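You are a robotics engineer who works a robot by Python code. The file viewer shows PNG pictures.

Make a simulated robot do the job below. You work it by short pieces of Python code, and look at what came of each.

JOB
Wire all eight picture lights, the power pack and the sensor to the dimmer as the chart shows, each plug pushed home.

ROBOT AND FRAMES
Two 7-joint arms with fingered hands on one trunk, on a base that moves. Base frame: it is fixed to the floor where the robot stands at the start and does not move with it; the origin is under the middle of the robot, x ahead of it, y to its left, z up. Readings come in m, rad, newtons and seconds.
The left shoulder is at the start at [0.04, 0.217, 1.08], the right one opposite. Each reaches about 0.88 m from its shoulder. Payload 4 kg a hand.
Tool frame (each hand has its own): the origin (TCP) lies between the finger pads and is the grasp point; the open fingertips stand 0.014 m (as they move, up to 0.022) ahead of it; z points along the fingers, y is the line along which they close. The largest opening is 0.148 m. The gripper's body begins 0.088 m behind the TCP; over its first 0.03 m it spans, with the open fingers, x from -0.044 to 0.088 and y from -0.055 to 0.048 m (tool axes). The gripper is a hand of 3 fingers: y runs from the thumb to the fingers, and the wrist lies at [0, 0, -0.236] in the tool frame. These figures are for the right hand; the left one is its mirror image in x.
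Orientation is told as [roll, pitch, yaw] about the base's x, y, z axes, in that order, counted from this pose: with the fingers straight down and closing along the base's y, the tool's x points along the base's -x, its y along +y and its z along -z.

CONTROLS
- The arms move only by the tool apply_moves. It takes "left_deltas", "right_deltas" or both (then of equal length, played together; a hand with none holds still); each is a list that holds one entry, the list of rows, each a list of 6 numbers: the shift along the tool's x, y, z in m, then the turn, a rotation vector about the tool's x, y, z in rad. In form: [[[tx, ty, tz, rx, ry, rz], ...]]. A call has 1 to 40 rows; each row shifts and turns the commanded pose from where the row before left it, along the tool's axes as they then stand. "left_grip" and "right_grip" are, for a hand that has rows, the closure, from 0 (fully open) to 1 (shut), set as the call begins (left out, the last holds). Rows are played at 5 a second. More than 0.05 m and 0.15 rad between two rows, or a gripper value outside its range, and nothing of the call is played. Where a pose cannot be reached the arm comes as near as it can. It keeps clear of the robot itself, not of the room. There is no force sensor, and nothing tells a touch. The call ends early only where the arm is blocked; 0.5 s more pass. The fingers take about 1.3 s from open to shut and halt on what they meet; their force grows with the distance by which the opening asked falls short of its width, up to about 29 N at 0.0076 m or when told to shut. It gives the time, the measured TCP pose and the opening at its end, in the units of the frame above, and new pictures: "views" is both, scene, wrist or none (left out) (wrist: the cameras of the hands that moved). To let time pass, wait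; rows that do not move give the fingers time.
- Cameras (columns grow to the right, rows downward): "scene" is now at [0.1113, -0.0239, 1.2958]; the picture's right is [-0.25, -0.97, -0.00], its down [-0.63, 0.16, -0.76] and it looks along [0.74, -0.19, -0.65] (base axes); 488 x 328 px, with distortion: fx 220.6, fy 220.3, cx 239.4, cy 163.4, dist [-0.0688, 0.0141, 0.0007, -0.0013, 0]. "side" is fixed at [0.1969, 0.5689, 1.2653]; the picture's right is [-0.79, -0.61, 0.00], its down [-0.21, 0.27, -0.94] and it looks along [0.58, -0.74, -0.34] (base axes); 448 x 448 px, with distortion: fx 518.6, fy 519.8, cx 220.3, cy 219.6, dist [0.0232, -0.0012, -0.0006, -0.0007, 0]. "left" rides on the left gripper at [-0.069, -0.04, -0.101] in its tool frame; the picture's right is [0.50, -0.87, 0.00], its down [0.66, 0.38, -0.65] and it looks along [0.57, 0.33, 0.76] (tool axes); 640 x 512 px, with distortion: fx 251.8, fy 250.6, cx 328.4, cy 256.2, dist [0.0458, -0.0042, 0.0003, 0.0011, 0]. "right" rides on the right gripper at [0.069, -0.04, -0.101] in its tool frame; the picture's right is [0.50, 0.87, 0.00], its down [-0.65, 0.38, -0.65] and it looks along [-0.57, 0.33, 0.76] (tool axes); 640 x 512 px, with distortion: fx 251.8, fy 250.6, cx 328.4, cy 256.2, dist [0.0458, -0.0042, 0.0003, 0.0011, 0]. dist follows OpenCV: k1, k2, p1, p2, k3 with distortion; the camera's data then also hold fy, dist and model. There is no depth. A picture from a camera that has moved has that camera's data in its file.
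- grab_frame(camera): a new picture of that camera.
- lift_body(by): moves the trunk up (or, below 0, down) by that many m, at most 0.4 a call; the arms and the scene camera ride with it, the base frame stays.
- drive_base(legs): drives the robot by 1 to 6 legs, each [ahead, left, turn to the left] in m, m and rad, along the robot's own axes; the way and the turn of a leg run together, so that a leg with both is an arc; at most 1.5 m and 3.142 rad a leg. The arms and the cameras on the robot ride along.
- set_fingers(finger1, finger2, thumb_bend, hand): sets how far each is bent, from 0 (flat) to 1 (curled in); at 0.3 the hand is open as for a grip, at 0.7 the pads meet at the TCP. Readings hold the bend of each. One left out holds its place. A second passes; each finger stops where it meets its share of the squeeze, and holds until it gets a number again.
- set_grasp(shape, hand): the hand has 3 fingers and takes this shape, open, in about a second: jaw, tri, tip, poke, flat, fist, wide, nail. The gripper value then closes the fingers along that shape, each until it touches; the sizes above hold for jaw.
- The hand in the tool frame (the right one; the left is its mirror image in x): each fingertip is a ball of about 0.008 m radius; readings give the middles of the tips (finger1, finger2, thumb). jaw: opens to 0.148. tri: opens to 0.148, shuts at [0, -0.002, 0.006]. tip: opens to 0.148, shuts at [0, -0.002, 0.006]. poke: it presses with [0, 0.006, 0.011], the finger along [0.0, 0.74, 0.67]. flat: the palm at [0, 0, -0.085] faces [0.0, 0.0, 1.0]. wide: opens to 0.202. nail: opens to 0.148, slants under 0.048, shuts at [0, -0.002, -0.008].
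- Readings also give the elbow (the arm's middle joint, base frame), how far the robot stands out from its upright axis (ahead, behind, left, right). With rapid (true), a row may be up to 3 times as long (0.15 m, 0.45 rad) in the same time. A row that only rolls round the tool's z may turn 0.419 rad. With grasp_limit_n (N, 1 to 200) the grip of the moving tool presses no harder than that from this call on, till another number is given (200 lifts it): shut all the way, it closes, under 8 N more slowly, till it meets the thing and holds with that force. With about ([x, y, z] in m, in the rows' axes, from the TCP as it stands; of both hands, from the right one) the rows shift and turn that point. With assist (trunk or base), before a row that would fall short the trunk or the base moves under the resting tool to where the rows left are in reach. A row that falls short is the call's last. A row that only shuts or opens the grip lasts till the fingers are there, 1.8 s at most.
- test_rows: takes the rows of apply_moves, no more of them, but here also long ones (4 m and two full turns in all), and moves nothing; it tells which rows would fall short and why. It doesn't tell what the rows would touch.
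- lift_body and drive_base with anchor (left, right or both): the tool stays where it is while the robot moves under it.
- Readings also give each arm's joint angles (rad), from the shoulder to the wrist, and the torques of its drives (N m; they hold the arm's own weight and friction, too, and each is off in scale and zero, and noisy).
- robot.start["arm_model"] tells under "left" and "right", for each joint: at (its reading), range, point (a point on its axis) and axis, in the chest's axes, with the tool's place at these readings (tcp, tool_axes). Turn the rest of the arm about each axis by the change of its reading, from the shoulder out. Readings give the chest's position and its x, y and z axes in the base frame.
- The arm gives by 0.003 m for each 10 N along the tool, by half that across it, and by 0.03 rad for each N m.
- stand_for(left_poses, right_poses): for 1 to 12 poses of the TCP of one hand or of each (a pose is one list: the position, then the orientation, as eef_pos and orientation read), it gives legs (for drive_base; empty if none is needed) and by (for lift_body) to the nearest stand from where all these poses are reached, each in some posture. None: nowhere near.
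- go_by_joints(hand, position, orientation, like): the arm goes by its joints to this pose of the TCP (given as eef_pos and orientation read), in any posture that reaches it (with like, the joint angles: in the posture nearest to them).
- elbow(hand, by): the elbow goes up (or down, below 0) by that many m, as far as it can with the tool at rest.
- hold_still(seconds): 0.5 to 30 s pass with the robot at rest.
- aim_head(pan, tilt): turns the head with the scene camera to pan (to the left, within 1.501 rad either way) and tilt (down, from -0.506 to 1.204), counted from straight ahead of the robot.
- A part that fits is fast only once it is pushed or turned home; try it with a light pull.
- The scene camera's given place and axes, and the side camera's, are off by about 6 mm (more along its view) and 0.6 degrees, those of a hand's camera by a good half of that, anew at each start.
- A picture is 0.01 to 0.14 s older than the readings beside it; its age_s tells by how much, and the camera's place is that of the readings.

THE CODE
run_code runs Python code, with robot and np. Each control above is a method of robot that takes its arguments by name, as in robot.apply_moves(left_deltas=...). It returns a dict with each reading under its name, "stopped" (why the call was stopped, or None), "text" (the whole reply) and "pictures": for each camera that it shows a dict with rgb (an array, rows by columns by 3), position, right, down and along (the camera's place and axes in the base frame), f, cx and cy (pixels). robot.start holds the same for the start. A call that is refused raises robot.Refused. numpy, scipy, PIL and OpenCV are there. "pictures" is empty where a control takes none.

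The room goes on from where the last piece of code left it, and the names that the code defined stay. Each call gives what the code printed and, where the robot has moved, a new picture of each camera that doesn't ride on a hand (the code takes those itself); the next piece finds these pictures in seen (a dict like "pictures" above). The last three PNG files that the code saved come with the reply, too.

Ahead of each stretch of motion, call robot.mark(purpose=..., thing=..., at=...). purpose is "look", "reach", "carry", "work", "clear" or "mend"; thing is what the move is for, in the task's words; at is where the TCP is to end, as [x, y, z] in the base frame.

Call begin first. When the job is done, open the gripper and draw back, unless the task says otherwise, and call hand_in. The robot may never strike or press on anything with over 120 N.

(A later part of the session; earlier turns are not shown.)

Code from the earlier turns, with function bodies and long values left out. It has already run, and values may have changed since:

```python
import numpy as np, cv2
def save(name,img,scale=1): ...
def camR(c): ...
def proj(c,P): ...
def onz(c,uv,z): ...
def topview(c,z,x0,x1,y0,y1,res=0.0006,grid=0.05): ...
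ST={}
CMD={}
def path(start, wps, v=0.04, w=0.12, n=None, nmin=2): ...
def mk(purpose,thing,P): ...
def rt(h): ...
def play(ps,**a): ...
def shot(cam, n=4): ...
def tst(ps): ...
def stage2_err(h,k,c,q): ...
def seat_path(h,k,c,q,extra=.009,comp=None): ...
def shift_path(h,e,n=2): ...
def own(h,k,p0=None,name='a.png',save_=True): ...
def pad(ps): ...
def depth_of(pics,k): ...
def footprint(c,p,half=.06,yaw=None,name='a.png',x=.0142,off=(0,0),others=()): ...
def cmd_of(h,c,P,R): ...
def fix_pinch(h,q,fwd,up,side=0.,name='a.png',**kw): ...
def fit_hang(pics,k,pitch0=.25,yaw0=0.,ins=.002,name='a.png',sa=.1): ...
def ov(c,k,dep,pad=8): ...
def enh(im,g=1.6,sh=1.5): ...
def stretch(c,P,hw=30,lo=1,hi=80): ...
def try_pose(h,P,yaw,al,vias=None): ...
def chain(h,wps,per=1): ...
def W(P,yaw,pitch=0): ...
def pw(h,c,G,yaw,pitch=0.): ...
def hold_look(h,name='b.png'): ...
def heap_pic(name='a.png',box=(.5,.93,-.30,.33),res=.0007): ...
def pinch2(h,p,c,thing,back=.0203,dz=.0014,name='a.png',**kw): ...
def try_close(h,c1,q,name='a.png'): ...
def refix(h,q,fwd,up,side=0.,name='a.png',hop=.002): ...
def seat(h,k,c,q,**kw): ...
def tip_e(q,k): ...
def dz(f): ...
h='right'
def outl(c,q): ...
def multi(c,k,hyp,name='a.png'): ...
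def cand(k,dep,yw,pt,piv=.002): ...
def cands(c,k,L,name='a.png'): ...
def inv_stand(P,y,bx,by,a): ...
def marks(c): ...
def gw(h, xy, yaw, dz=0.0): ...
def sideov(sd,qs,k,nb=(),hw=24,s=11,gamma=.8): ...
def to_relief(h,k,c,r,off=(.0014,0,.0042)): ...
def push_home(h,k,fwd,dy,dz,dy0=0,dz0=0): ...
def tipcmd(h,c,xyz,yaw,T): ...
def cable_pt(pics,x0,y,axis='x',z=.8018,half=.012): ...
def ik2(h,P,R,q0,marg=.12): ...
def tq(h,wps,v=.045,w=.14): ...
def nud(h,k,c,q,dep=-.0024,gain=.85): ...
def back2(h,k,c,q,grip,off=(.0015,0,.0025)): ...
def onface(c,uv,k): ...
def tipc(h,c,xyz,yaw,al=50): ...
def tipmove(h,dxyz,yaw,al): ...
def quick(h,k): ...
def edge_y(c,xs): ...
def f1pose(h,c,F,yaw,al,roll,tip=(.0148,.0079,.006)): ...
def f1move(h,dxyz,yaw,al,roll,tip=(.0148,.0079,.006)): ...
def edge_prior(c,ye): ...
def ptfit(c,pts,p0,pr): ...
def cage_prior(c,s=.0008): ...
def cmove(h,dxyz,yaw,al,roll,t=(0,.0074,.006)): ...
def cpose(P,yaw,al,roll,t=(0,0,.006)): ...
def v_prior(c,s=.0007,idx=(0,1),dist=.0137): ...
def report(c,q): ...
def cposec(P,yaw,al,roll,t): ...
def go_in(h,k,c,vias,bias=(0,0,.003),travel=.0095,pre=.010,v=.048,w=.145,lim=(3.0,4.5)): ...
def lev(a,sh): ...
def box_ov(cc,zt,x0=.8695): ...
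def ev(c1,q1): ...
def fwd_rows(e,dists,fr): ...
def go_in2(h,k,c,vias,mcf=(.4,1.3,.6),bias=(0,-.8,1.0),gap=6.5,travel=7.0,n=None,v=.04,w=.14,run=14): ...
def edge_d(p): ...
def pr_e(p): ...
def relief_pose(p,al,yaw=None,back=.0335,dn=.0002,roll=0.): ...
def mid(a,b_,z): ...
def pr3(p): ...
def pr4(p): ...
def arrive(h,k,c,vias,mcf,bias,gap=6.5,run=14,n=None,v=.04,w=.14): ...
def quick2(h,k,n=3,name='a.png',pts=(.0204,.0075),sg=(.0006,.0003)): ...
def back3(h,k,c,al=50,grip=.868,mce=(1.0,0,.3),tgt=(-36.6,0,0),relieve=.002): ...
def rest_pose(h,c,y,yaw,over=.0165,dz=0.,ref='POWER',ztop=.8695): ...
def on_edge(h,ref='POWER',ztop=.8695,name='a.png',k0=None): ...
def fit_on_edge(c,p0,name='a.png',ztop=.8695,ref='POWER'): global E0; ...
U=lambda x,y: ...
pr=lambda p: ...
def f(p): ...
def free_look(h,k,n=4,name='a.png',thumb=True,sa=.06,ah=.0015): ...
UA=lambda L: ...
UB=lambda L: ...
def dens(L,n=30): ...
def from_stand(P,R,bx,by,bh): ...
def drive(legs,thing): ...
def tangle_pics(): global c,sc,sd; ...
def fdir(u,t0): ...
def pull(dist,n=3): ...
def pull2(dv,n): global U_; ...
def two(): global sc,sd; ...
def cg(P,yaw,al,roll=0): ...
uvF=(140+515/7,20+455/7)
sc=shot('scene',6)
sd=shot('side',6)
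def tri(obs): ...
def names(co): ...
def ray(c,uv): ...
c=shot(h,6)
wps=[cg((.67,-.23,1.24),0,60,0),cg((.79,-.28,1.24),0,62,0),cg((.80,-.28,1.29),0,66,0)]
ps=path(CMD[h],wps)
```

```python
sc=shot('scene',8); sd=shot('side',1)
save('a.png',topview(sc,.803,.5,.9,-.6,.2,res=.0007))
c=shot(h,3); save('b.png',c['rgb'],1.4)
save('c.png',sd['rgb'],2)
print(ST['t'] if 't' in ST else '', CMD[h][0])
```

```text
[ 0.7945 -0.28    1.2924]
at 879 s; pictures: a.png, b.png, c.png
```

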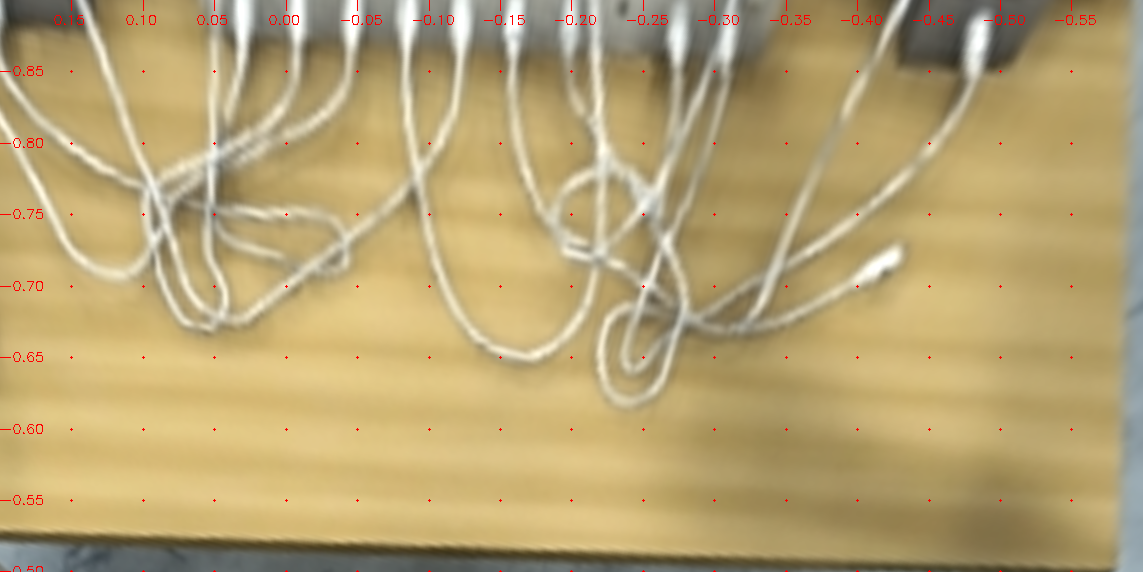

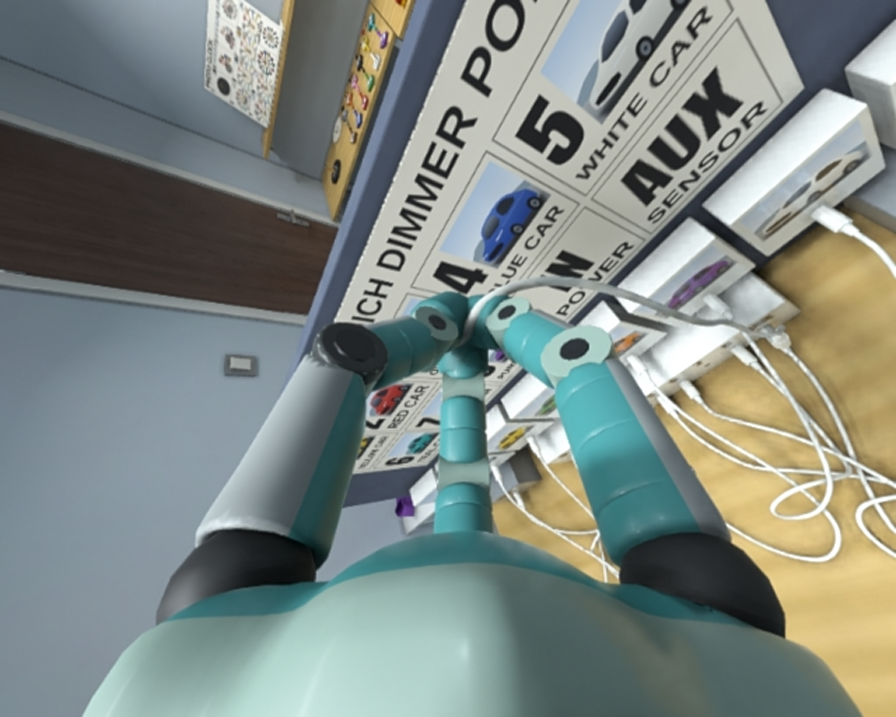

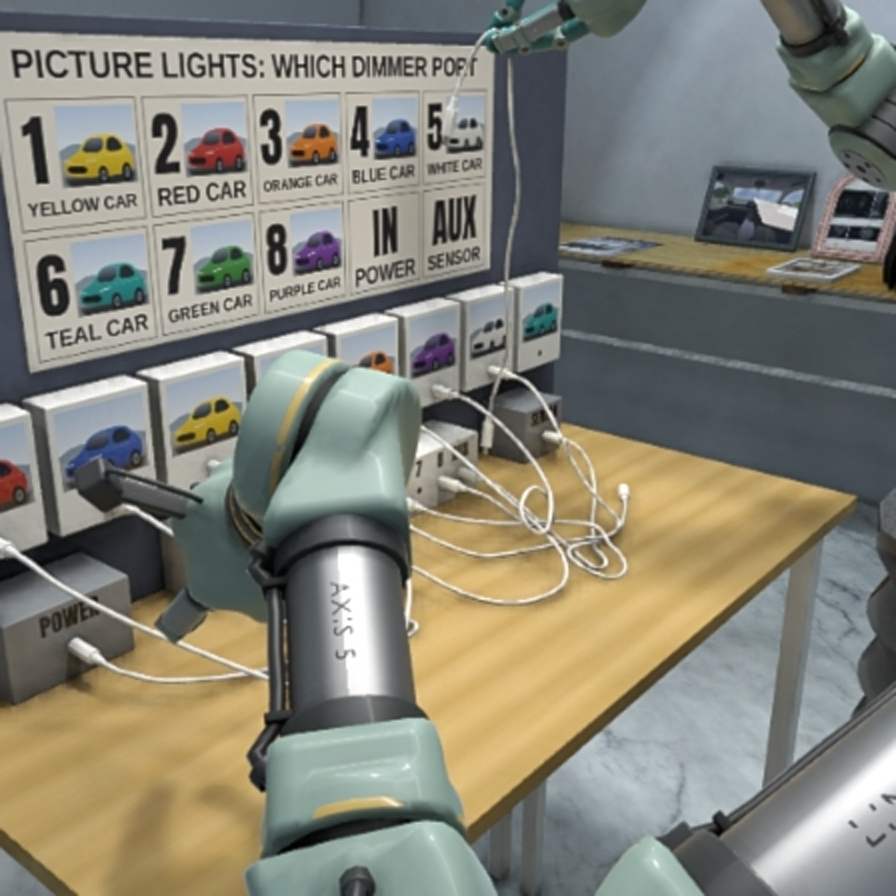

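```python
print(tri([(sc,(190+505/9-.5,145+100/9-.5)),(sd,(243,226))]))
wps=[cg((.77,-.31,1.325),0,66,0),cg((.66,-.43,1.31),0,62,0),cg((.615,-.47,1.26),0,58,0),cg((.61,-.465,1.222),0,56,0),cg((.555,-.40,1.175),0,52,0)]
ps=path(CMD[h],wps,v=.028)
print(len(ps),tst({h:ps}))
mk('carry','lay the green light cable on the free front strip',ps[-1][0])
play({h:ps})
sc=shot('scene',4); c=shot(h,3)
save('a.png',topview(sc,.803,.5,.9,-.6,.2,res=.0008)); save('b.png',c['rgb'],1.4)
```

```text
(array([ 0.814 , -0.2996,  0.8753]), [0.0067, 0.0067])
17 rows: every row is in reach
right fingertips at the last pose, as now bent (base frame): [[0.553, -0.404, 1.172], [0.555, -0.397, 1.172], [0.557, -0.402, 1.177]]
17 True
  right t=883.8 m-c [ 0.3 -0.6  0.2] q [ 1.77  1.18 -0.97  2.48  2.1  -2.14 -1.19]
at 884 s; pictures: scene, side, a.png, b.png
```

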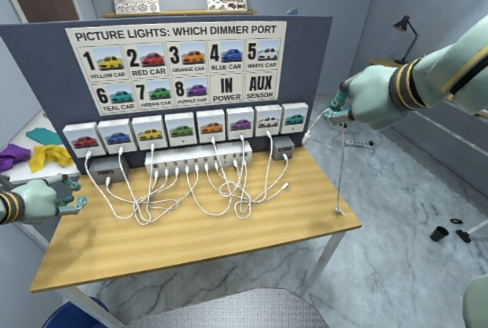

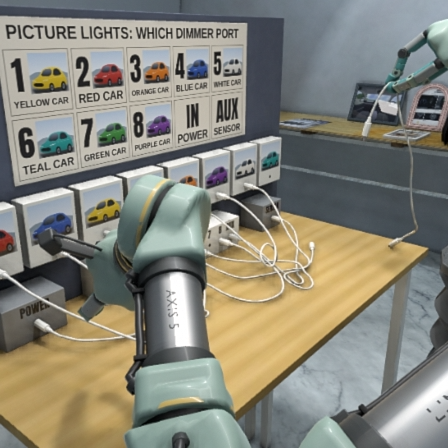

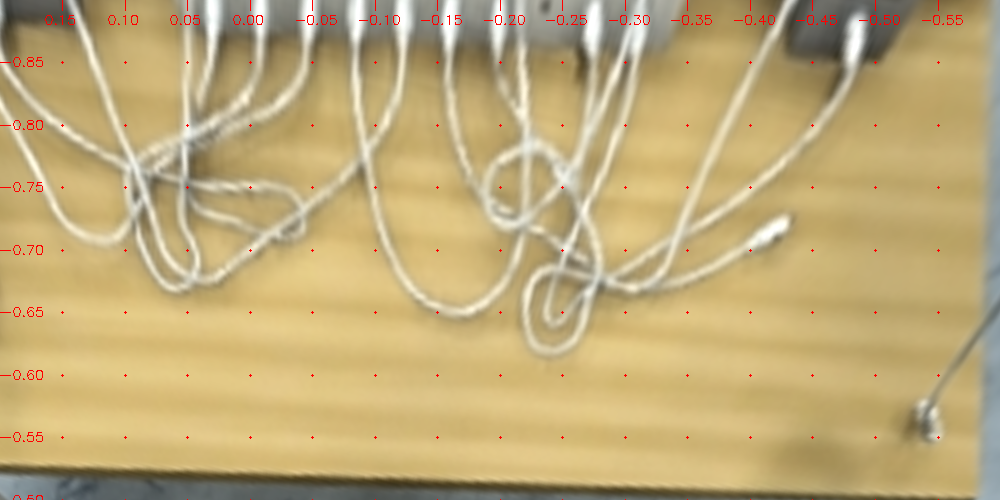

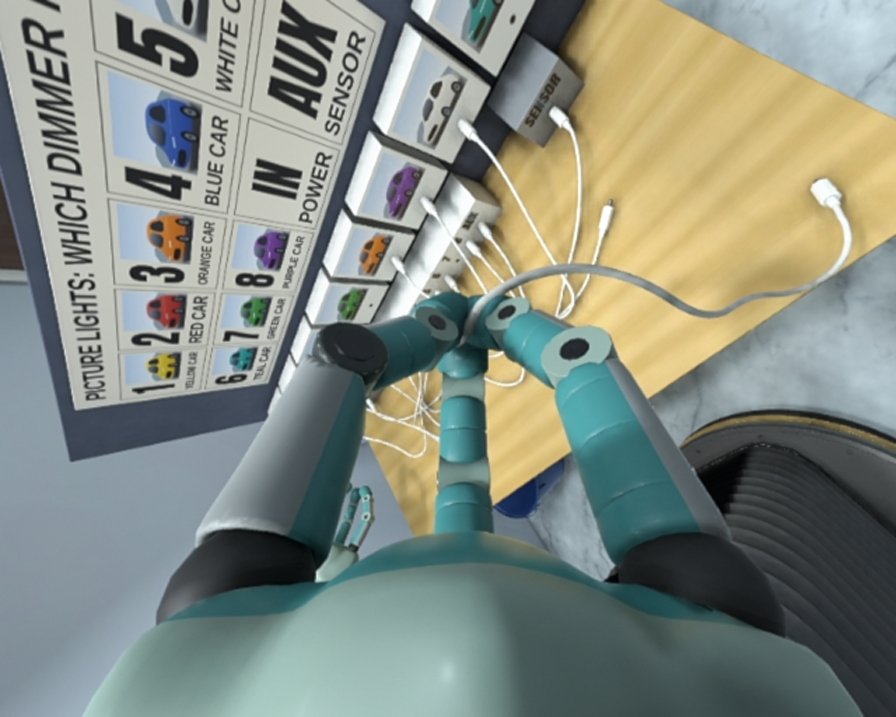

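```python
wps=[cg((.60,-.43,1.215),0,54,0),cg((.645,-.425,1.232),0,56,0),cg((.662,-.42,1.232),0,56,0)]
ps=path(CMD[h],wps,v=.012)
print(len(ps),tst({h:ps}))
mk('mend','set the cable\'s far plug farther from the table edge',ps[-1][0])
play({h:ps})
sc=shot('scene',1); sd=shot('side',1); c=shot(h,1)
save('a.png',topview(sc,.803,.5,.9,-.6,.2,res=.0008)); save('b.png',c['rgb'],1.4)
```

```text
13 rows: every row is in reach
right fingertips at the last pose, as now bent (base frame): [[0.66, -0.424, 1.23], [0.662, -0.417, 1.23], [0.664, -0.422, 1.235]]
13 True
  right t=887.3 m-c [-1.7 -3.1 -0.8] q [ 1.67  1.03 -0.87  2.1   1.86 -2.06 -1.56]
at 891 s; pictures: scene, side, a.png, b.png
```

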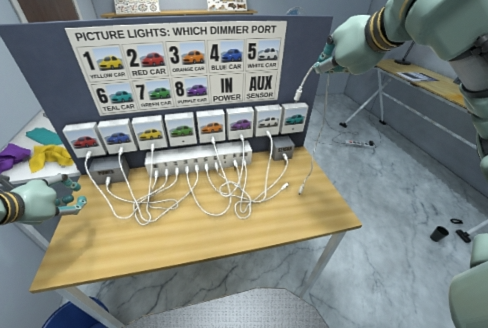

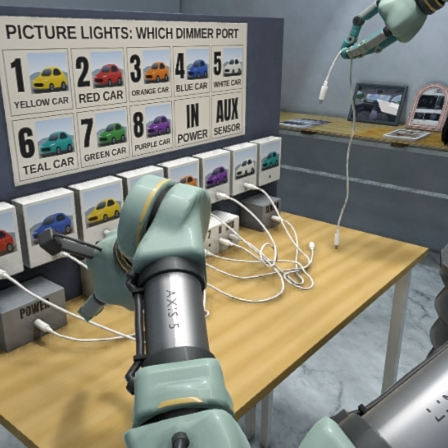

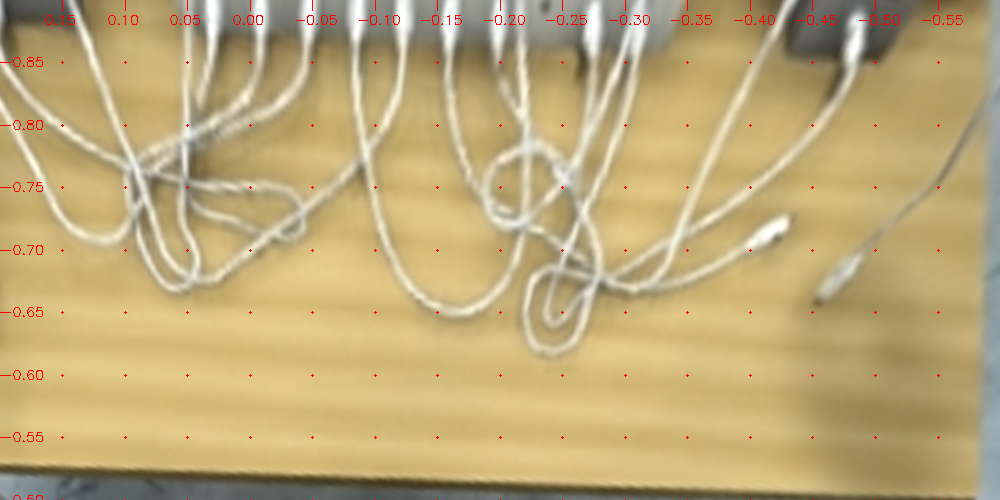

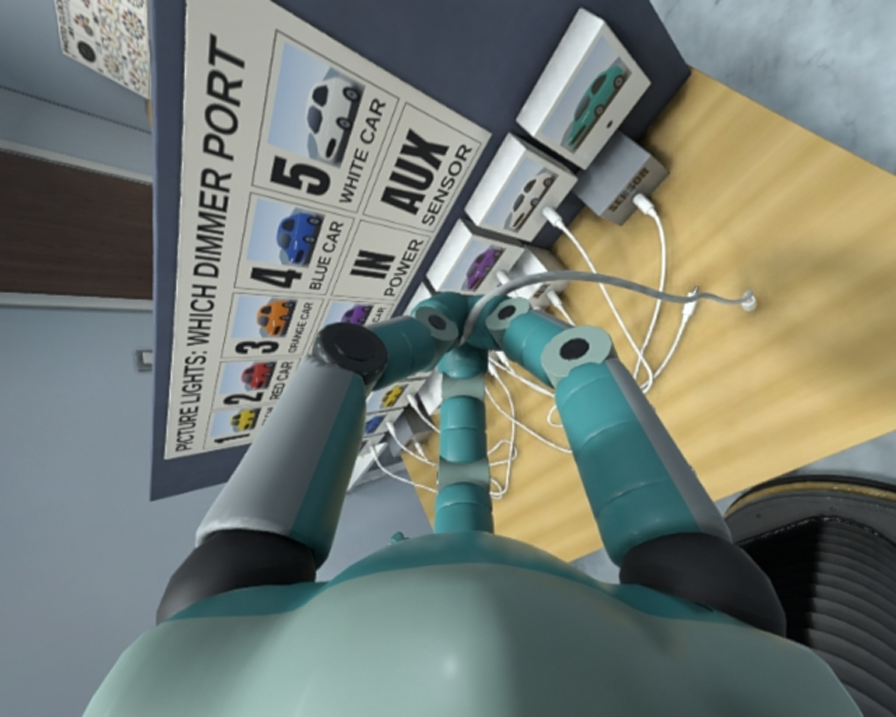

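```python
wps=[cg((.655,-.415,1.215),0,56,0),cg((.60,-.385,1.185),0,53,0),cg((.565,-.35,1.14),0,48,0),cg((.56,-.28,1.075),-3,40,0),cg((.58,-.20,1.0),-8,32,0)]
ps=path(CMD[h],wps,v=.022)
print(len(ps),tst({h:ps}))
mk('carry','lay the green light cable on the free front strip',ps[-1][0])
play({h:ps})
sc=shot('scene',2); sd=shot('side',1); c=shot(h,2)
save('a.png',topview(sc,.803,.5,.9,-.6,.2,res=.0008)); save('b.png',c['rgb'],1.4)
```

```text
18 rows: every row is in reach
right fingertips at the last pose, as now bent (base frame): [[0.578, -0.203, 0.999], [0.58, -0.197, 0.998], [0.583, -0.202, 1.002]]
18 True
  right t=895.3 m-c [ 2.4  0.4 -0.6] q [ 1.7   0.48 -1.51  2.31  1.99 -2.23 -0.44]
at 895 s; pictures: scene, side, a.png, b.png
```

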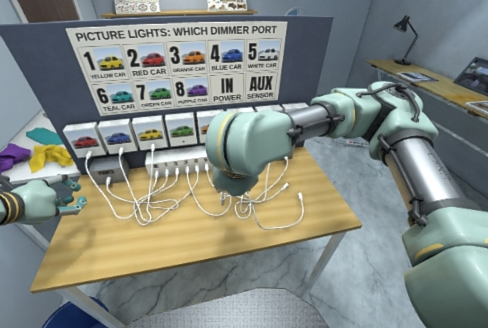

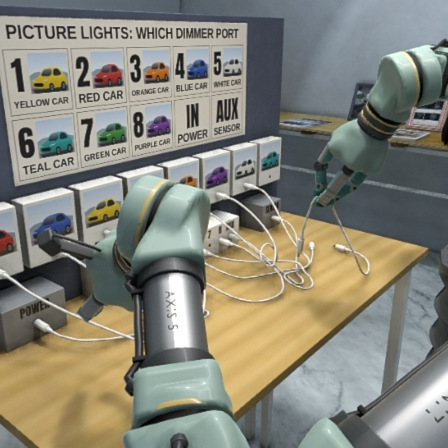

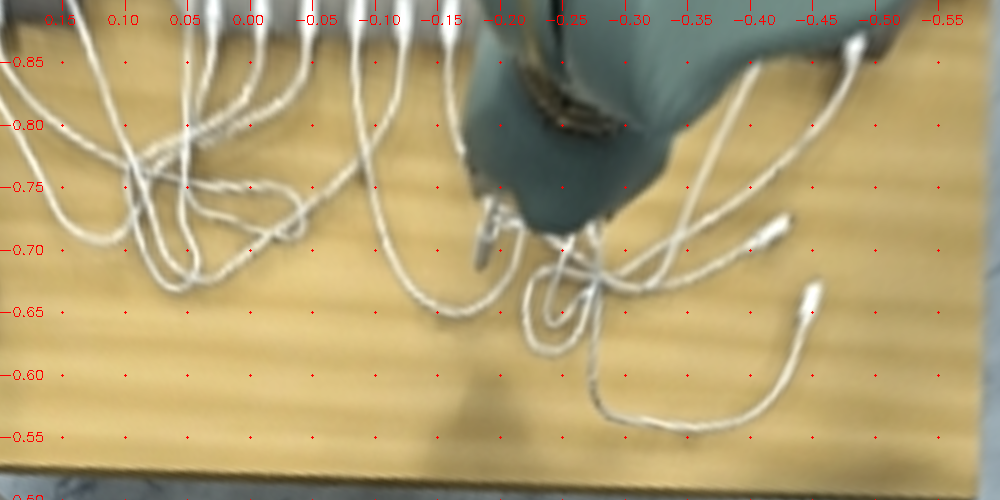

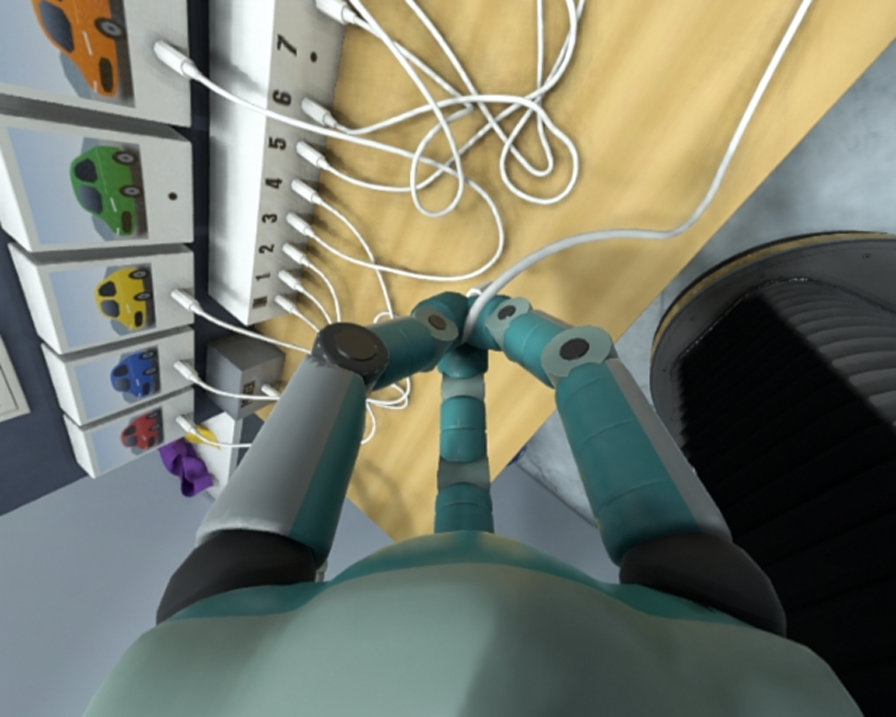

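```python
print(tri([(sc,proj(sc,[.688,-.185,.803])),(sd,(299,256))]))
wps=[cg((.615,-.135,.95),-12,28,0),cg((.638,-.097,.912),-15,26,0),cg((.605,-.092,.87),-15,24,0),cg((.578,-.092,.83),-15,20,0),cg((.572,-.092,.814),-15,18,0)]
ps=path(CMD[h],wps,v=.022)
print(len(ps),tst({h:ps}))
mk('carry','lay the green light cable on the free front strip',ps[-1][0])
play({h:ps})
sc=shot('scene',2); sd=shot('side',1); c=shot(h,2)
save('a.png',topview(sc,.803,.5,.9,-.6,.2,res=.0008)); save('b.png',c['rgb'],1.4)
```

```text
(array([ 0.6034, -0.1746,  0.9013]), [0.0041, 0.0041])
14 rows: every row is in reach
right fingertips at the last pose, as now bent (base frame): [[0.57, -0.094, 0.814], [0.573, -0.088, 0.813], [0.576, -0.094, 0.816]]
14 True
  right t=898.6 m-c [ 1.8 -2.2 -0.3] q [ 1.27  0.18 -1.58  1.9   1.71 -2.14 -0.46]
at 899 s; pictures: scene, side, a.png, b.png
```

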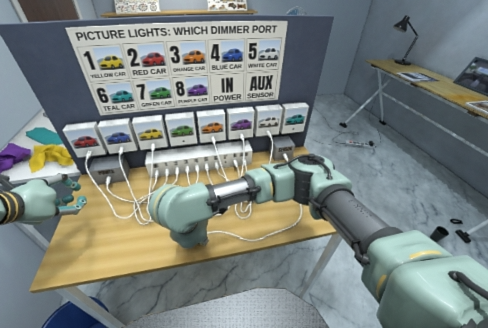

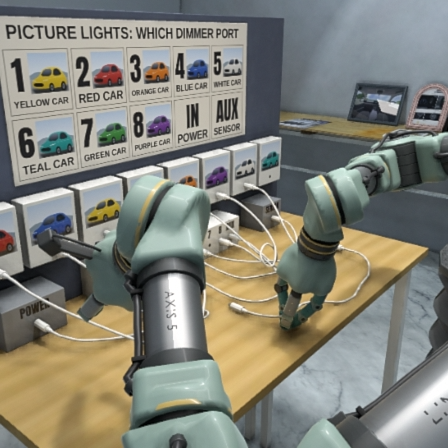

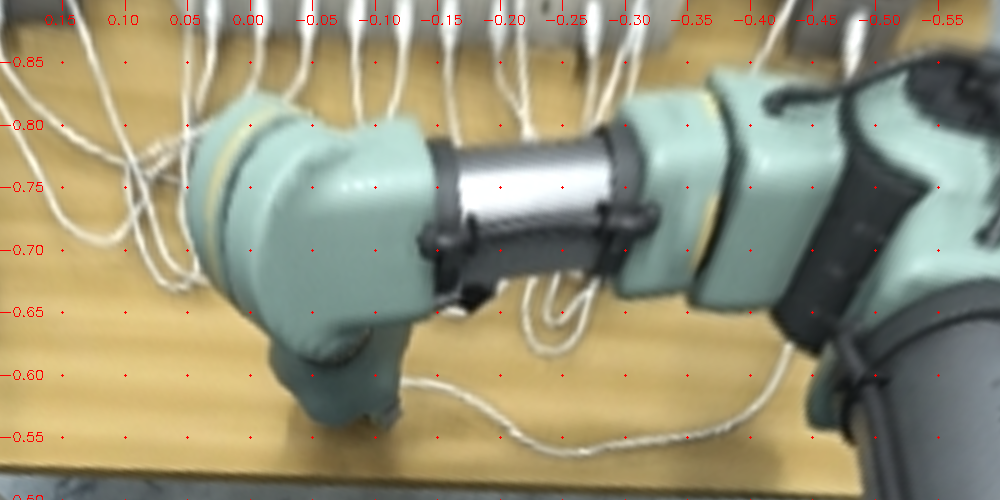

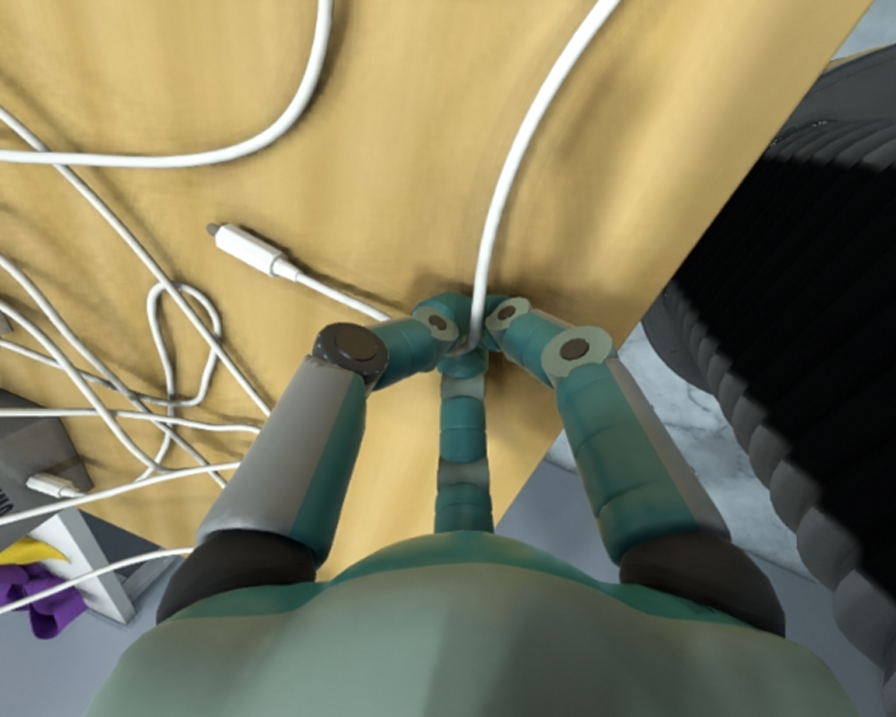

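```python
for n in ['to_hover','see','pinch','pinch_path','pinch_eval','close_on','squeeze','hover_pose','grasp_pose','ev','rel','search','refix','fit_lying']:
    dz(n); print()
```

```text
ALL CALL =>c, stereo; TO_BOOL to L1 regist shot other h CALL 4 CALL CALL BUILD_LIST to L2 BUILD_LIST =>os_; fit_lying c BUILD_LIST os_ + p, sig z0, ps z0 to L3 0.0003 to L4 0.002 ('sig', 'z0', 'ps', 'zs') CALL_KW UNPACK_SEQUENCE =>q, cs; save name np hstack|self cs GET_ITER x SWAP BUILD_LIST SWAP GET_ITER to L6 =>x; drawplug x, q 22 ('pad',) CALL_KW LIST_APPEND to L5 END_FOR POP_TOP SWAP =>x; cv2 resize|self c 'rgb' BINARY_SUBSCR (700, 560) CALL BUILD_LIST + CALL CALL POP_TOP c, q BUILD_TUPLE RETURN_VALUE SWAP POP_TOP SWAP =>x; RERAISE

pinch (h, p, c, thing, pre=0.89, go=True, name='a.png', **kw) pinch_path h, p c BUILD_TUPLE BUILD_MAP kw DICT_MERGE CALL_FUNCTION_EX =>ps; mk 'reach' thing, ps -1 BINARY_SUBSCR 0 BINARY_SUBSCR CALL POP_TOP play h, ps BUILD_MAP BUILD_TUPLE BUILD_MAP h '_grip' + pre BUILD_MAP DICT_MERGE 'grasp_limit_n' 200 BUILD_MAP DICT_MERGE CALL_FUNCTION_EX POP_TOP pinch_eval h, p kw get|self 'zt' CALL go, name CALL RETURN_VALUE

pinch_path (h, p, c, back=0.019, dz=0.0012, zt=None, n=5, side=0.0) grasp_pose p, back dz, zt ('zt',) CALL_KW UNPACK_SEQUENCE =>P, R; to_cmd h, c P, R CALL UNPACK_SEQUENCE =>Pc, Rc; mcs h, c CALL =>mc; print '  settled m-c' np round|self mc 1000.0 * 1 CALL CALL POP_TOP Pc np r_ 0.5 mc None 2 BINARY_SLICE MC h BINARY_SUBSCR None 2 BINARY_SLICE - * mc 2 BINARY_SUBSCR 0.0003 - BUILD_TUPLE BINARY_SUBSCR + =>Pc; path CMD h BINARY_SUBSCR Pc BUILD_LIST (0, 0, 0.01) LIST_EXTEND + 0.002 Rz p 3 BINARY_SUBSCR CALL None None BUILD_SLICE 0 BUILD_TUPLE BINARY_SUBSCR * - side Rz p 3 BINARY_SUBSCR CALL None None BUILD_SLICE 1 BUILD_TUPLE BINARY_SUBSCR * +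 Rc BUILD_TUPLE Pc, Rc BUILD_TUPLE BUILD_LIST n ('n',) CALL_KW RETURN_VALUE

pinch_eval (h, p, zt=None, go=True, name='a.png', zmax=0.0031) regist shot h 3 CALL CALL =>c1; fit_lying c1 BUILD_LIST p (0.0015, 0.0015, 0.0003, 0.06, 0.01) zt ('sig', 'z0') CALL_KW UNPACK_SEQUENCE =>q, cs1; print '  settled m-c' np round|self mcs h, c1 CALL 1000.0 * 1 CALL CALL POP_TOP toolof c1 CALL UNPACK_SEQUENCE =>Pt, Rt; Pt, Rt SIDE h BINARY_SUBSCR 0.0074 0.006 BUILD_LIST @ + =>G; Rz q 3 BINARY_SUBSCR CALL None None BUILD_SLICE 0 BUILD_TUPLE BINARY_SUBSCR =>X, q; None 3 BINARY_SLICE G - X @ =>a, q; None 3 BINARY_SLICE G - Rz q 3 BINARY_SUBSCR CALL None None BUILD_SLICE 1 BUILD_TUPLE BINARY_SUBSCR @ =>sd, G; 2 BINARY_SUBSCR q 2 BINARY_SUBSCR - =>zz; defl c1 CALL =>dfl; print '  %s before squeeze: behind %.1f side %.1f tips above axis %.1f defl %.1f yaw err %.1f' h, a 1000.0 * sd 1000.0 * zz 1000.0 * dfl np degrees|self np arcsin|self Rt None None BUILD_SLICE 0 BUILD_TUPLE BINARY_SUBSCR X @ CALL CALL BUILD_TUPLE % CALL POP_TOP go TO_BOOL to L4 0.0172 a SWAP COPY bool(<) to L1 0.0215 bool(<) to L4 to L2 POP_TOP to L4 abs sd CALL 0.0025 bool(<) to L4 -0.0005 zz SWAP COPY bool(<) to L3 zmax bool(<) to L5 to L4 POP_TOP save name drawplug cs1 0 BINARY_SUBSCR q 14 ('pad',) CALL_KW 0.75 CALL POP_TOP print '  NOT squeezed' CALL POP_TOP c1, q BUILD_TUPLE RETURN_VALUE close_on h, a cs1 0 BINARY_SUBSCR q, name CALL RETURN_VALUE

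close_on (h, a, c1=None, q=None, name='a.png') squeeze h CALL POP_TOP regist shot h 4 CALL CALL =>c2; fit_held c2 BUILD_LIST guess_held c2, a -0.003 CALL (0.0015, 0.0015, 0.0015, 0.04, 0.04) 0.04 ('sig', 'sa') CALL_KW UNPACK_SEQUENCE =>q2, cs2; print '  after squeeze: defl' defl c2 CALL CALL POP_TOP set_held h, c2 q2 CALL POP_TOP save name np hstack|self c1 TO_BOOL to L1 drawplug c1, q 14 ('pad',) CALL_KW BUILD_LIST to L2 BUILD_LIST drawplug cs2 0 BINARY_SUBSCR q2 14 ('pad',) CALL_KW BUILD_LIST + CALL 0.6 CALL POP_TOP c2, q2 BUILD_TUPLE RETURN_VALUE

squeeze (h, b=0.73) upd robot set_fingers|self b, b h ('finger1', 'finger2', 'hand') CALL_KW CALL =>r; print '   tips' np round|self 1000.0 np array|self ST h '_fingertips' + BINARY_SUBSCR CALL * 1 CALL tolist|self CALL CALL POP_TOP None

hover_pose (p, up=0.02, bk=0.018, **k) grasp_pose p BUILD_TUPLE BUILD_MAP k DICT_MERGE CALL_FUNCTION_EX UNPACK_SEQUENCE =>P, R; P 0 0 up BUILD_LIST + bk Rz p 3 BINARY_SUBSCR CALL None None BUILD_SLICE 0 BUILD_TUPLE BINARY_SUBSCR * - R BUILD_TUPLE RETURN_VALUE

grasp_pose (p, back=0.0195, dz=0.0, al=None, yaw=None, zt=None) Rz p 3 BINARY_SUBSCR CALL None None BUILD_SLICE 0 BUILD_TUPLE BINARY_SUBSCR =>X, p; None 3 BINARY_SLICE back, X * - =>G, zt; to L1 ZP to L2 zt dz + G 2 =>; Rtool yaw to L3 p 3 BINARY_SUBSCR to L4 yaw al to L5 AL to L6 al CALL =>R; G, R BUILD_LIST (0, 0.0074, 0.006) LIST_EXTEND @ - R BUILD_TUPLE RETURN_VALUE

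ev (c1, q1) toolof c1 CALL UNPACK_SEQUENCE =>Pt, Rt; Pt, Rt SIDE h BINARY_SUBSCR 0.0074 0.006 BUILD_LIST @ + =>G; Rplug q1 3 BINARY_SUBSCR q1 4 BINARY_SUBSCR CALL =>Rp, q1; None 3 BINARY_SLICE G - Rp @ 1000.0 * =>e; print 'behind %.1f side %.1f tips above axis %.1f defl %.1f' e 0 BINARY_SUBSCR e 1 BINARY_SUBSCR e 2 BINARY_SUBSCR UNARY_NEGATIVE defl c1 CALL BUILD_TUPLE % 'G' np round|self G 4 CALL 'm-c' np round|self mcs h c1 CALL 1000.0 * 1 CALL CALL POP_TOP None

rel (c, p) pinch_of c CALL UNPACK_SEQUENCE =>G, R; Rplug p 3 BINARY_SUBSCR p 4 BINARY_SUBSCR CALL None None BUILD_SLICE 0 BUILD_TUPLE BINARY_SUBSCR =>X, p; None 3 BINARY_SLICE G - =>d, d; X @ =>a, d; a, X * - =>e, R; T X @ =>Xt; 'ahead %.1f side %.1f up %.1f | alpha %.1f yaw-in-hand %.1f' a 1000.0 * e, R None None BUILD_SLICE 0 BUILD_TUPLE BINARY_SUBSCR @ 1000.0 * e np cross|self R None None BUILD_SLICE 0 BUILD_TUPLE BINARY_SUBSCR X CALL @ 1000.0 * np degrees|self np arctan2|self Xt 2 BINARY_SUBSCR Xt 1 BINARY_SUBSCR UNARY_NEGATIVE CALL CALL np degrees|self np arcsin|self Xt 0 BINARY_SUBSCR CALL CALL BUILD_TUPLE % RETURN_VALUE

search (cs, p0, sig, prior=None, n=1200, seed=0) V s np random default_rng|self seed CALL =>rg; np array|self p0 float CALL =>p0; np array|self sig float CALL =>sig; cs GET_ITER to L2 =>c; prep c CALL POP_TOP to L1 END_FOR POP_TOP <code object <lambda> at 0x7f0a29b04960, file "<string>", line 26> MAKE_FUNCTION =>mid; mid p0 None BINARY_SUBSCR -1 CALL 0 BINARY_SUBSCR =>mu; np diag|self sig 2 ** CALL =>C, p0; =>best; range 9 CALL GET_ITER EXTENDED_ARG to L11 =>it; it 5 bool(<) to L4 1.6 to L5 0.8 =>s; cs GET_ITER c SWAP BUILD_LIST SWAP GET_ITER to L7 =>c; outline c, best 1.5 ('step',) CALL_KW LIST_APPEND to L6 END_FOR POP_TOP =>os_; =>c; rg multivariate_normal|self mu, C n CALL =>M, mid; M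 1 CALL =>V; sum V s BUILD_TUPLE <code object <genexpr> at 0x7f0a297a2780, file "<string>", line 30> MAKE_FUNCTION closure zip cs, os_ CALL GET_ITER CALL CALL =>sc; prior to L10 sc 0.35 np array|self V GET_ITER v SWAP BUILD_LIST SWAP GET_ITER to L9 =>v; np sum|self prior v CALL 2 ** CALL LIST_APPEND to L8 END_FOR POP_TOP SWAP =>v; CALL * - =>sc; np argsort|self sc UNARY_NEGATIVE CALL None n 16 // BINARY_SLICE =>el; M el BINARY_SUBSCR mean|self 0 CALL =>mu; np cov|self M el BINARY_SUBSCR T CALL 1.3 * np diag|self sig 0.015 * 2 ** CALL + =>C, mid; mu None BINARY_SUBSCR 1 CALL 0 BINARY_SUBSCR =>best; EXTENDED_ARG to L3 END_FOR POP_TOP best RETURN_VALUE SWAP POP_TOP SWAP =>c; RERAISE SWAP POP_TOP SWAP =>v; RERAISE

refix (h, q, fwd, up, side=0.0, name='a.png', hop=0.002) CMD h BINARY_SUBSCR UNPACK_SEQUENCE =>Pc, Rc; Pc Rz q 3 BINARY_SUBSCR CALL fwd, side up BUILD_LIST @ + =>E; play h, Pc E + 2 / 0 0 hop BUILD_LIST + Rc BUILD_TUPLE E 0 0 hop 0.5 * BUILD_LIST + Rc BUILD_TUPLE E, Rc BUILD_TUPLE BUILD_LIST BUILD_MAP CALL POP_TOP pinch_eval h, q False name ('go', 'name') CALL_KW UNPACK_SEQUENCE =>c1, q1; try_close h, c1 q1, name CALL RETURN_VALUE

fit_lying (cs, p0, sig=(0.004, 0.004, 0.0003, 0.15, 0.01), zs=0.0003, ps=0.015, z0=None) zs ps z0 cs GET_ITER c SWAP BUILD_LIST SWAP GET_ITER to L2 =>c; cale c CALL LIST_APPEND to L1 END_FOR POP_TOP =>cs; =>c; np array|self p0 float CALL =>p0; z0 to L3 ZP to L4 z0 =>z0; ps z0 zs BUILD_TUPLE <code object <lambda> at 0x7f0a29b064f0, file "<string>", line 5> MAKE_FUNCTION closure =>pr; search cs, p0 sig, pr 800 ('n',) CALL_KW =>q; fit_edge cs, q pr (1.5, 1.2, 1.2) ('rngs',) CALL_KW =>q; print pp q CALL CALL POP_TOP q, cs BUILD_TUPLE RETURN_VALUE SWAP POP_TOP SWAP =>c; RERAISE
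at 899 s; pictures: none, as the robot has not moved
```

```python
for n in ['arrive','carry_wps','pw','go_in2','quick','quick2','free_look','fwd_rows','enter_path','set_held','back3','multi','push_home','leave']:
    dz(n); print()
```

```text
'  ' rel c, q CALL 'defl' defl c CALL 'tip' np round|self tip_e q, k CALL 1000.0 * 1 CALL 'yaw/pitch' np round|self np degrees|self q 3 BINARY_SUBSCR Q0 3 BINARY_SUBSCR - q 4 BINARY_SUBSCR BUILD_LIST CALL 1 CALL CALL POP_TOP c, q cs BUILD_TUPLE RETURN_VALUE

quick2 (h, k, n=3, name='a.png', pts=(0.0204, 0.0075), sg=(0.0006, 0.0003)) pts sg Rp pe shot h, n CALL =>c; HELD h BINARY_SUBSCR =>keep; HELD0 HELD h =>; held_now c CALL =>pe; regist c, k pe ('k0', 'p') CALL_KW POP_TOP held_now c CALL =>pe; Rplug pe 3 BINARY_SUBSCR pe 4 BINARY_SUBSCR CALL =>Rp; Rp pe pts sg BUILD_TUPLE <code object pr at 0x557852f690a0, file "code481", line 5> MAKE_FUNCTION closure =>pr; masked_cam c, k CALL BUILD_LIST =>cs; search cs pe (0.001, 0.0007, 0.0007, 0.03, 0.03) pr 200 ('n',) CALL_KW =>q; fit_edge cs, q pr (1.5, 1.2) ('rngs',) CALL_KW =>q; set_held h, c q CALL POP_TOP print '  ' rel c, q CALL 'tip' np round|self tip_e q, k CALL 1000.0 * 1 CALL 'rigid' np round|self tip_e pe k CALL 1000.0 * 1 CALL 'yaw/pitch' np round|self np degrees|self q 3 BINARY_SUBSCR Q0 3 BINARY_SUBSCR - q 4 BINARY_SUBSCR BUILD_LIST CALL 1 CALL 'm-c' np round|self mcs h, c CALL B @ 1000.0 * 1 CALL CALL POP_TOP name TO_BOOL to L1 save name np hstack|self drawplug cs 0 BINARY_SUBSCR q 18 SK k BINARY_SUBSCR BUILD_LIST ('pad', 'extra') CALL_KW cv2 resize|self zoom c SK k BINARY_SUBSCR 20 14 ring k 0 0.0036 CALL BUILD_LIST ('hw', 's', 'marks') CALL_KW (560, 560) CALL BUILD_LIST CALL CALL POP_TOP c, q BUILD_TUPLE RETURN_VALUE

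free_look (h, k, n=4, name='a.png', thumb=True, sa=0.06, ah=0.0015) thumb sa ah G TH a0 pe shot h, n CALL =>c; held_now c CALL =>pe; regist c, k pe ('k0', 'p') CALL_KW POP_TOP held_now c CALL =>pe; pinch_of c CALL UNPACK_SEQUENCE =>G; =>R; tipsw c CALL 2 BINARY_SUBSCR =>TH; pe None 3 BINARY_SLICE G - Rplug pe 3 BINARY_SUBSCR pe 4 BINARY_SUBSCR CALL None None BUILD_SLICE 0 BUILD_TUPLE BINARY_SUBSCR @ =>a0; G TH a0 ah pe sa thumb BUILD_TUPLE <code object pr at 0x7f0a297e6030, file "code506", line 8> MAKE_FUNCTION closure =>pr; masked_cam c, k CALL BUILD_LIST =>cs; search cs pe (0.0015, 0.001, 0.001, 0.04, 0.04) pr 500 ('n',) CALL_KW =>q; fit_edge cs, q pr (1.5, 1.2, 1.2) ('rngs',) CALL_KW =>q; set_held h, c q CALL POP_TOP print '  ' rel c, q CALL 'tip' np round|self tip_e q, k CALL 1000.0 * 1 CALL 'rigid' np round|self tip_e pe k CALL 1000.0 * 1 CALL 'yaw/pitch' np round|self np degrees|self q 3 BINARY_SUBSCR Q0 3 BINARY_SUBSCR - q 4 BINARY_SUBSCR BUILD_LIST CALL 1 CALL 'm-c' np round|self mcs h, c CALL B @ 1000.0 * 1 CALL np round|self pr q CALL 1 CALL CALL POP_TOP save name np hstack|self drawplug cs 0 BINARY_SUBSCR q 18 SK k BINARY_SUBSCR BUILD_LIST ('pad', 'extra') CALL_KW cv2 resize|self zoom c, q None 3 BINARY_SLICE 0.012 nrm CALL * - 36 8 ring k 0 0.0036 CALL BUILD_LIST ('hw', 's', 'marks') CALL_KW (560, 560) CALL BUILD_LIST CALL CALL POP_TOP c, q BUILD_TUPLE RETURN_VALUE

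fwd_rows (e, dists, fr) CMD h BINARY_SUBSCR UNPACK_SEQUENCE =>Pc, Rc; zip dists, fr CALL GET_ITER a f SWAP BUILD_LIST SWAP GET_ITER to L2 UNPACK_SEQUENCE =>a, f; Pc B np array|self a 0.001 * e 1 BINARY_SUBSCR UNARY_NEGATIVE f * e 2 BINARY_SUBSCR UNARY_NEGATIVE f * BUILD_LIST CALL @ + Rc BUILD_TUPLE LIST_APPEND to L1 END_FOR POP_TOP SWAP =>f; =>a; RETURN_VALUE SWAP POP_TOP SWAP =>f; =>a; RERAISE

enter_path (h, k, c, p, travel=0.011, down=0.0) set_held h, c p CALL POP_TOP tip_err p, k CALL =>e; PD 'pin' BINARY_SUBSCR e 0 BINARY_SUBSCR - =>d0; np array|self ST h '_joint torques' + BINARY_SUBSCR CALL T0 h =>; to_cmd h, c BUILD_LIST at_socket h, k max d0 0.0006 - PD 'pin' BINARY_SUBSCR 0.0012 + CALL CALL LIST_EXTEND INTRINSIC_LIST_TO_TUPLE CALL_FUNCTION_EX UNPACK_SEQUENCE =>A, R; to_cmd h, c BUILD_LIST at_socket h, k PD 'pin' BINARY_SUBSCR CALL LIST_EXTEND INTRINSIC_LIST_TO_TUPLE CALL_FUNCTION_EX UNPACK_SEQUENCE =>Z, _; Z nrm CALL travel * + 0 0 down BUILD_LIST - =>E; A, R BUILD_TUPLE BUILD_LIST (0.06, 0.18, 0.36, 0.58, 0.8, 0.95, 1.0) GET_ITER a SWAP BUILD_LIST SWAP GET_ITER to L2 =>a, A; E, A - a * + np array|self 0 0 down UNARY_NEGATIVE BUILD_LIST CALL a, a a * - * - R BUILD_TUPLE LIST_APPEND to L1 END_FOR POP_TOP SWAP =>a; + RETURN_VALUE SWAP POP_TOP SWAP =>a; RERAISE

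set_held (h, c, p) toolof c CALL UNPACK_SEQUENCE =>P, R; R T p None 3 BINARY_SLICE P - @ R T Rplug p 3 BINARY_SUBSCR p 4 BINARY_SUBSCR CALL None None BUILD_SLICE 0 BUILD_TUPLE BINARY_SUBSCR @ BUILD_TUPLE HELD h =>; None

back3 (h, k, c, al=50, grip=0.868, mce=(1.0, 0, 0.3), tgt=(-36.6, 0, 0), relieve=0.002) CMD h BINARY_SUBSCR UNPACK_SEQUENCE =>Pc, Rc; np array|self TX h BINARY_SUBSCR 0.0022 0.005 BUILD_LIST CALL =>t; Rtool Q0 3 BINARY_SUBSCR d al CALL CALL =>R; SK k BINARY_SUBSCR B np array|self tgt CALL @ 0.001 * + =>G; to_cmd h, c G, R t @ - R CALL =>E, E; 0 BINARY_SUBSCR mcs h, c CALL + B np array|self mce CALL @ 0.001 * - E 1 BINARY_SUBSCR BUILD_TUPLE =>E; Pc, relieve nrm CALL * - =>A, A; Rc, t @ + =>g0, E; 0 BINARY_SUBSCR E 1 BINARY_SUBSCR t @ + =>g1; Pc 0.4 relieve * nrm CALL * - Rc BUILD_TUPLE A, Rc BUILD_TUPLE BUILD_LIST =>ps; (0.25, 0.6, 0.88, 1.0) GET_ITER to L2 =>a; blend Rc, E 1 BINARY_SUBSCR a CALL =>Ra; ps append|self g0 g1 g0 - a * + Ra t @ - Ra BUILD_TUPLE CALL POP_TOP to L1 END_FOR POP_TOP mk 'reach' k ' plug: strain relief' + E 0 BINARY_SUBSCR CALL POP_TOP play h ps BUILD_MAP BUILD_TUPLE BUILD_MAP h '_grip' + grip BUILD_MAP DICT_MERGE CALL_FUNCTION_EX POP_TOP regist shot h 5 CALL CALL RETURN_VALUE

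multi (c, k, hyp, name='a.png') hyp GET_ITER p0 y0 i0 SWAP BUILD_LIST SWAP GET_ITER to L2 UNPACK_SEQUENCE =>p0, y0; =>i0; fit_hang c BUILD_LIST k, p0 y0, i0 0.025 'c.png' ('pitch0', 'yaw0', 'ins', 'sa', 'name') CALL_KW LIST_APPEND to L1 END_FOR POP_TOP =>qs; =>y0; =>p0; =>i0; print qs GET_ITER x SWAP BUILD_LIST SWAP GET_ITER to L4 =>x; np round|self relief x, k CALL 1000.0 * 1 CALL tolist|self CALL LIST_APPEND to L3 END_FOR POP_TOP SWAP =>x; 'pinch' np round|self pinch_pt h c, k CALL 1000.0 * 1 CALL np round|self tipsw c CALL SK k BINARY_SUBSCR - B @ 1000.0 * 1 CALL tolist|self CALL 'm-c' np round|self mcs h c CALL B @ 1000.0 * 1 CALL defl c CALL rt h CALL CALL POP_TOP save name np hstack|self qs GET_ITER x SWAP BUILD_LIST SWAP GET_ITER to L6 =>x; cv2 resize|self drawplug cale c CALL x 10 6 ('s', 'pad') CALL_KW (520, 520) CALL LIST_APPEND to L5 END_FOR POP_TOP SWAP =>x; CALL CALL POP_TOP qs RETURN_VALUE SWAP POP_TOP SWAP =>i0; =>y0; =>p0; RERAISE SWAP POP_TOP SWAP =>x; RERAISE SWAP POP_TOP SWAP =>x; RERAISE

push_home (h, k, fwd, dy, dz, dy0=0, dz0=0) mk 'work' k ' plug: push home' + SK k BINARY_SUBSCR 0.03 nrm CALL * - CALL POP_TOP CMD h BINARY_SUBSCR UNPACK_SEQUENCE =>Pc, Rc; np array|self ST h '_joint torques' + BINARY_SUBSCR CALL T0 h =>; abs dy0 CALL abs dz0 CALL + 1.5 bool(>) to L1 Pc B np array|self 0.3 dy0 0.6 * dz0 0.6 * BUILD_LIST CALL @ 0.001 * + Rc BUILD_TUPLE BUILD_LIST to L2 BUILD_LIST =>pre; play h, pre (0.07, 0.2, 0.4, 0.64, 0.86, 1.0) GET_ITER a SWAP BUILD_LIST SWAP GET_ITER to L4 =>a, Pc; B np array|self fwd, a * dy0, dy a * + dz0, dz a * + BUILD_LIST CALL @ 0.001 * + Rc BUILD_TUPLE LIST_APPEND to L3 END_FOR POP_TOP SWAP =>a; + BUILD_MAP CALL POP_TOP regist shot h 5 CALL CALL =>c; print 'F' force h T0 h BINARY_SUBSCR CALL CALL POP_TOP cands c, k ((-0.004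, 0.0, 0.0), (-0.0015, 0.0, 0.0), (0, 0, 0)) CALL POP_TOP c RETURN_VALUE SWAP POP_TOP SWAP =>a; RERAISE

leave (jobs, v=0.035, w=0.13, lead={}) BUILD_MAP =>out; dict CMD CALL =>keep; BUILD_MAP =>W; jobs items|self CALL GET_ITER to L3 UNPACK_SEQUENCE =>h; UNPACK_SEQUENCE =>k, wps; k TO_BOOL to L2 ease h, k CALL UNPACK_SEQUENCE out, h =>; =>up, out; h BINARY_SUBSCR -1 BINARY_SUBSCR CMD h =>; up BUILD_LIST wps + W, h =>; to L1 CMD h BINARY_SUBSCR BUILD_LIST 2 * out, h =>; wps, W h =>; to L1 END_FOR POP_TOP sync W, v w, lead ('lead',) CALL_KW =>ps; CMD update|self keep CALL POP_TOP ps GET_ITER h SWAP BUILD_MAP SWAP GET_ITER to L5 =>h, h; out, h BINARY_SUBSCR ps, h BINARY_SUBSCR + MAP_ADD to L4 END_FOR POP_TOP SWAP =>h; RETURN_VALUE SWAP POP_TOP SWAP =>h; RERAISE
at 899 s; pictures: none, as the robot has not moved
```

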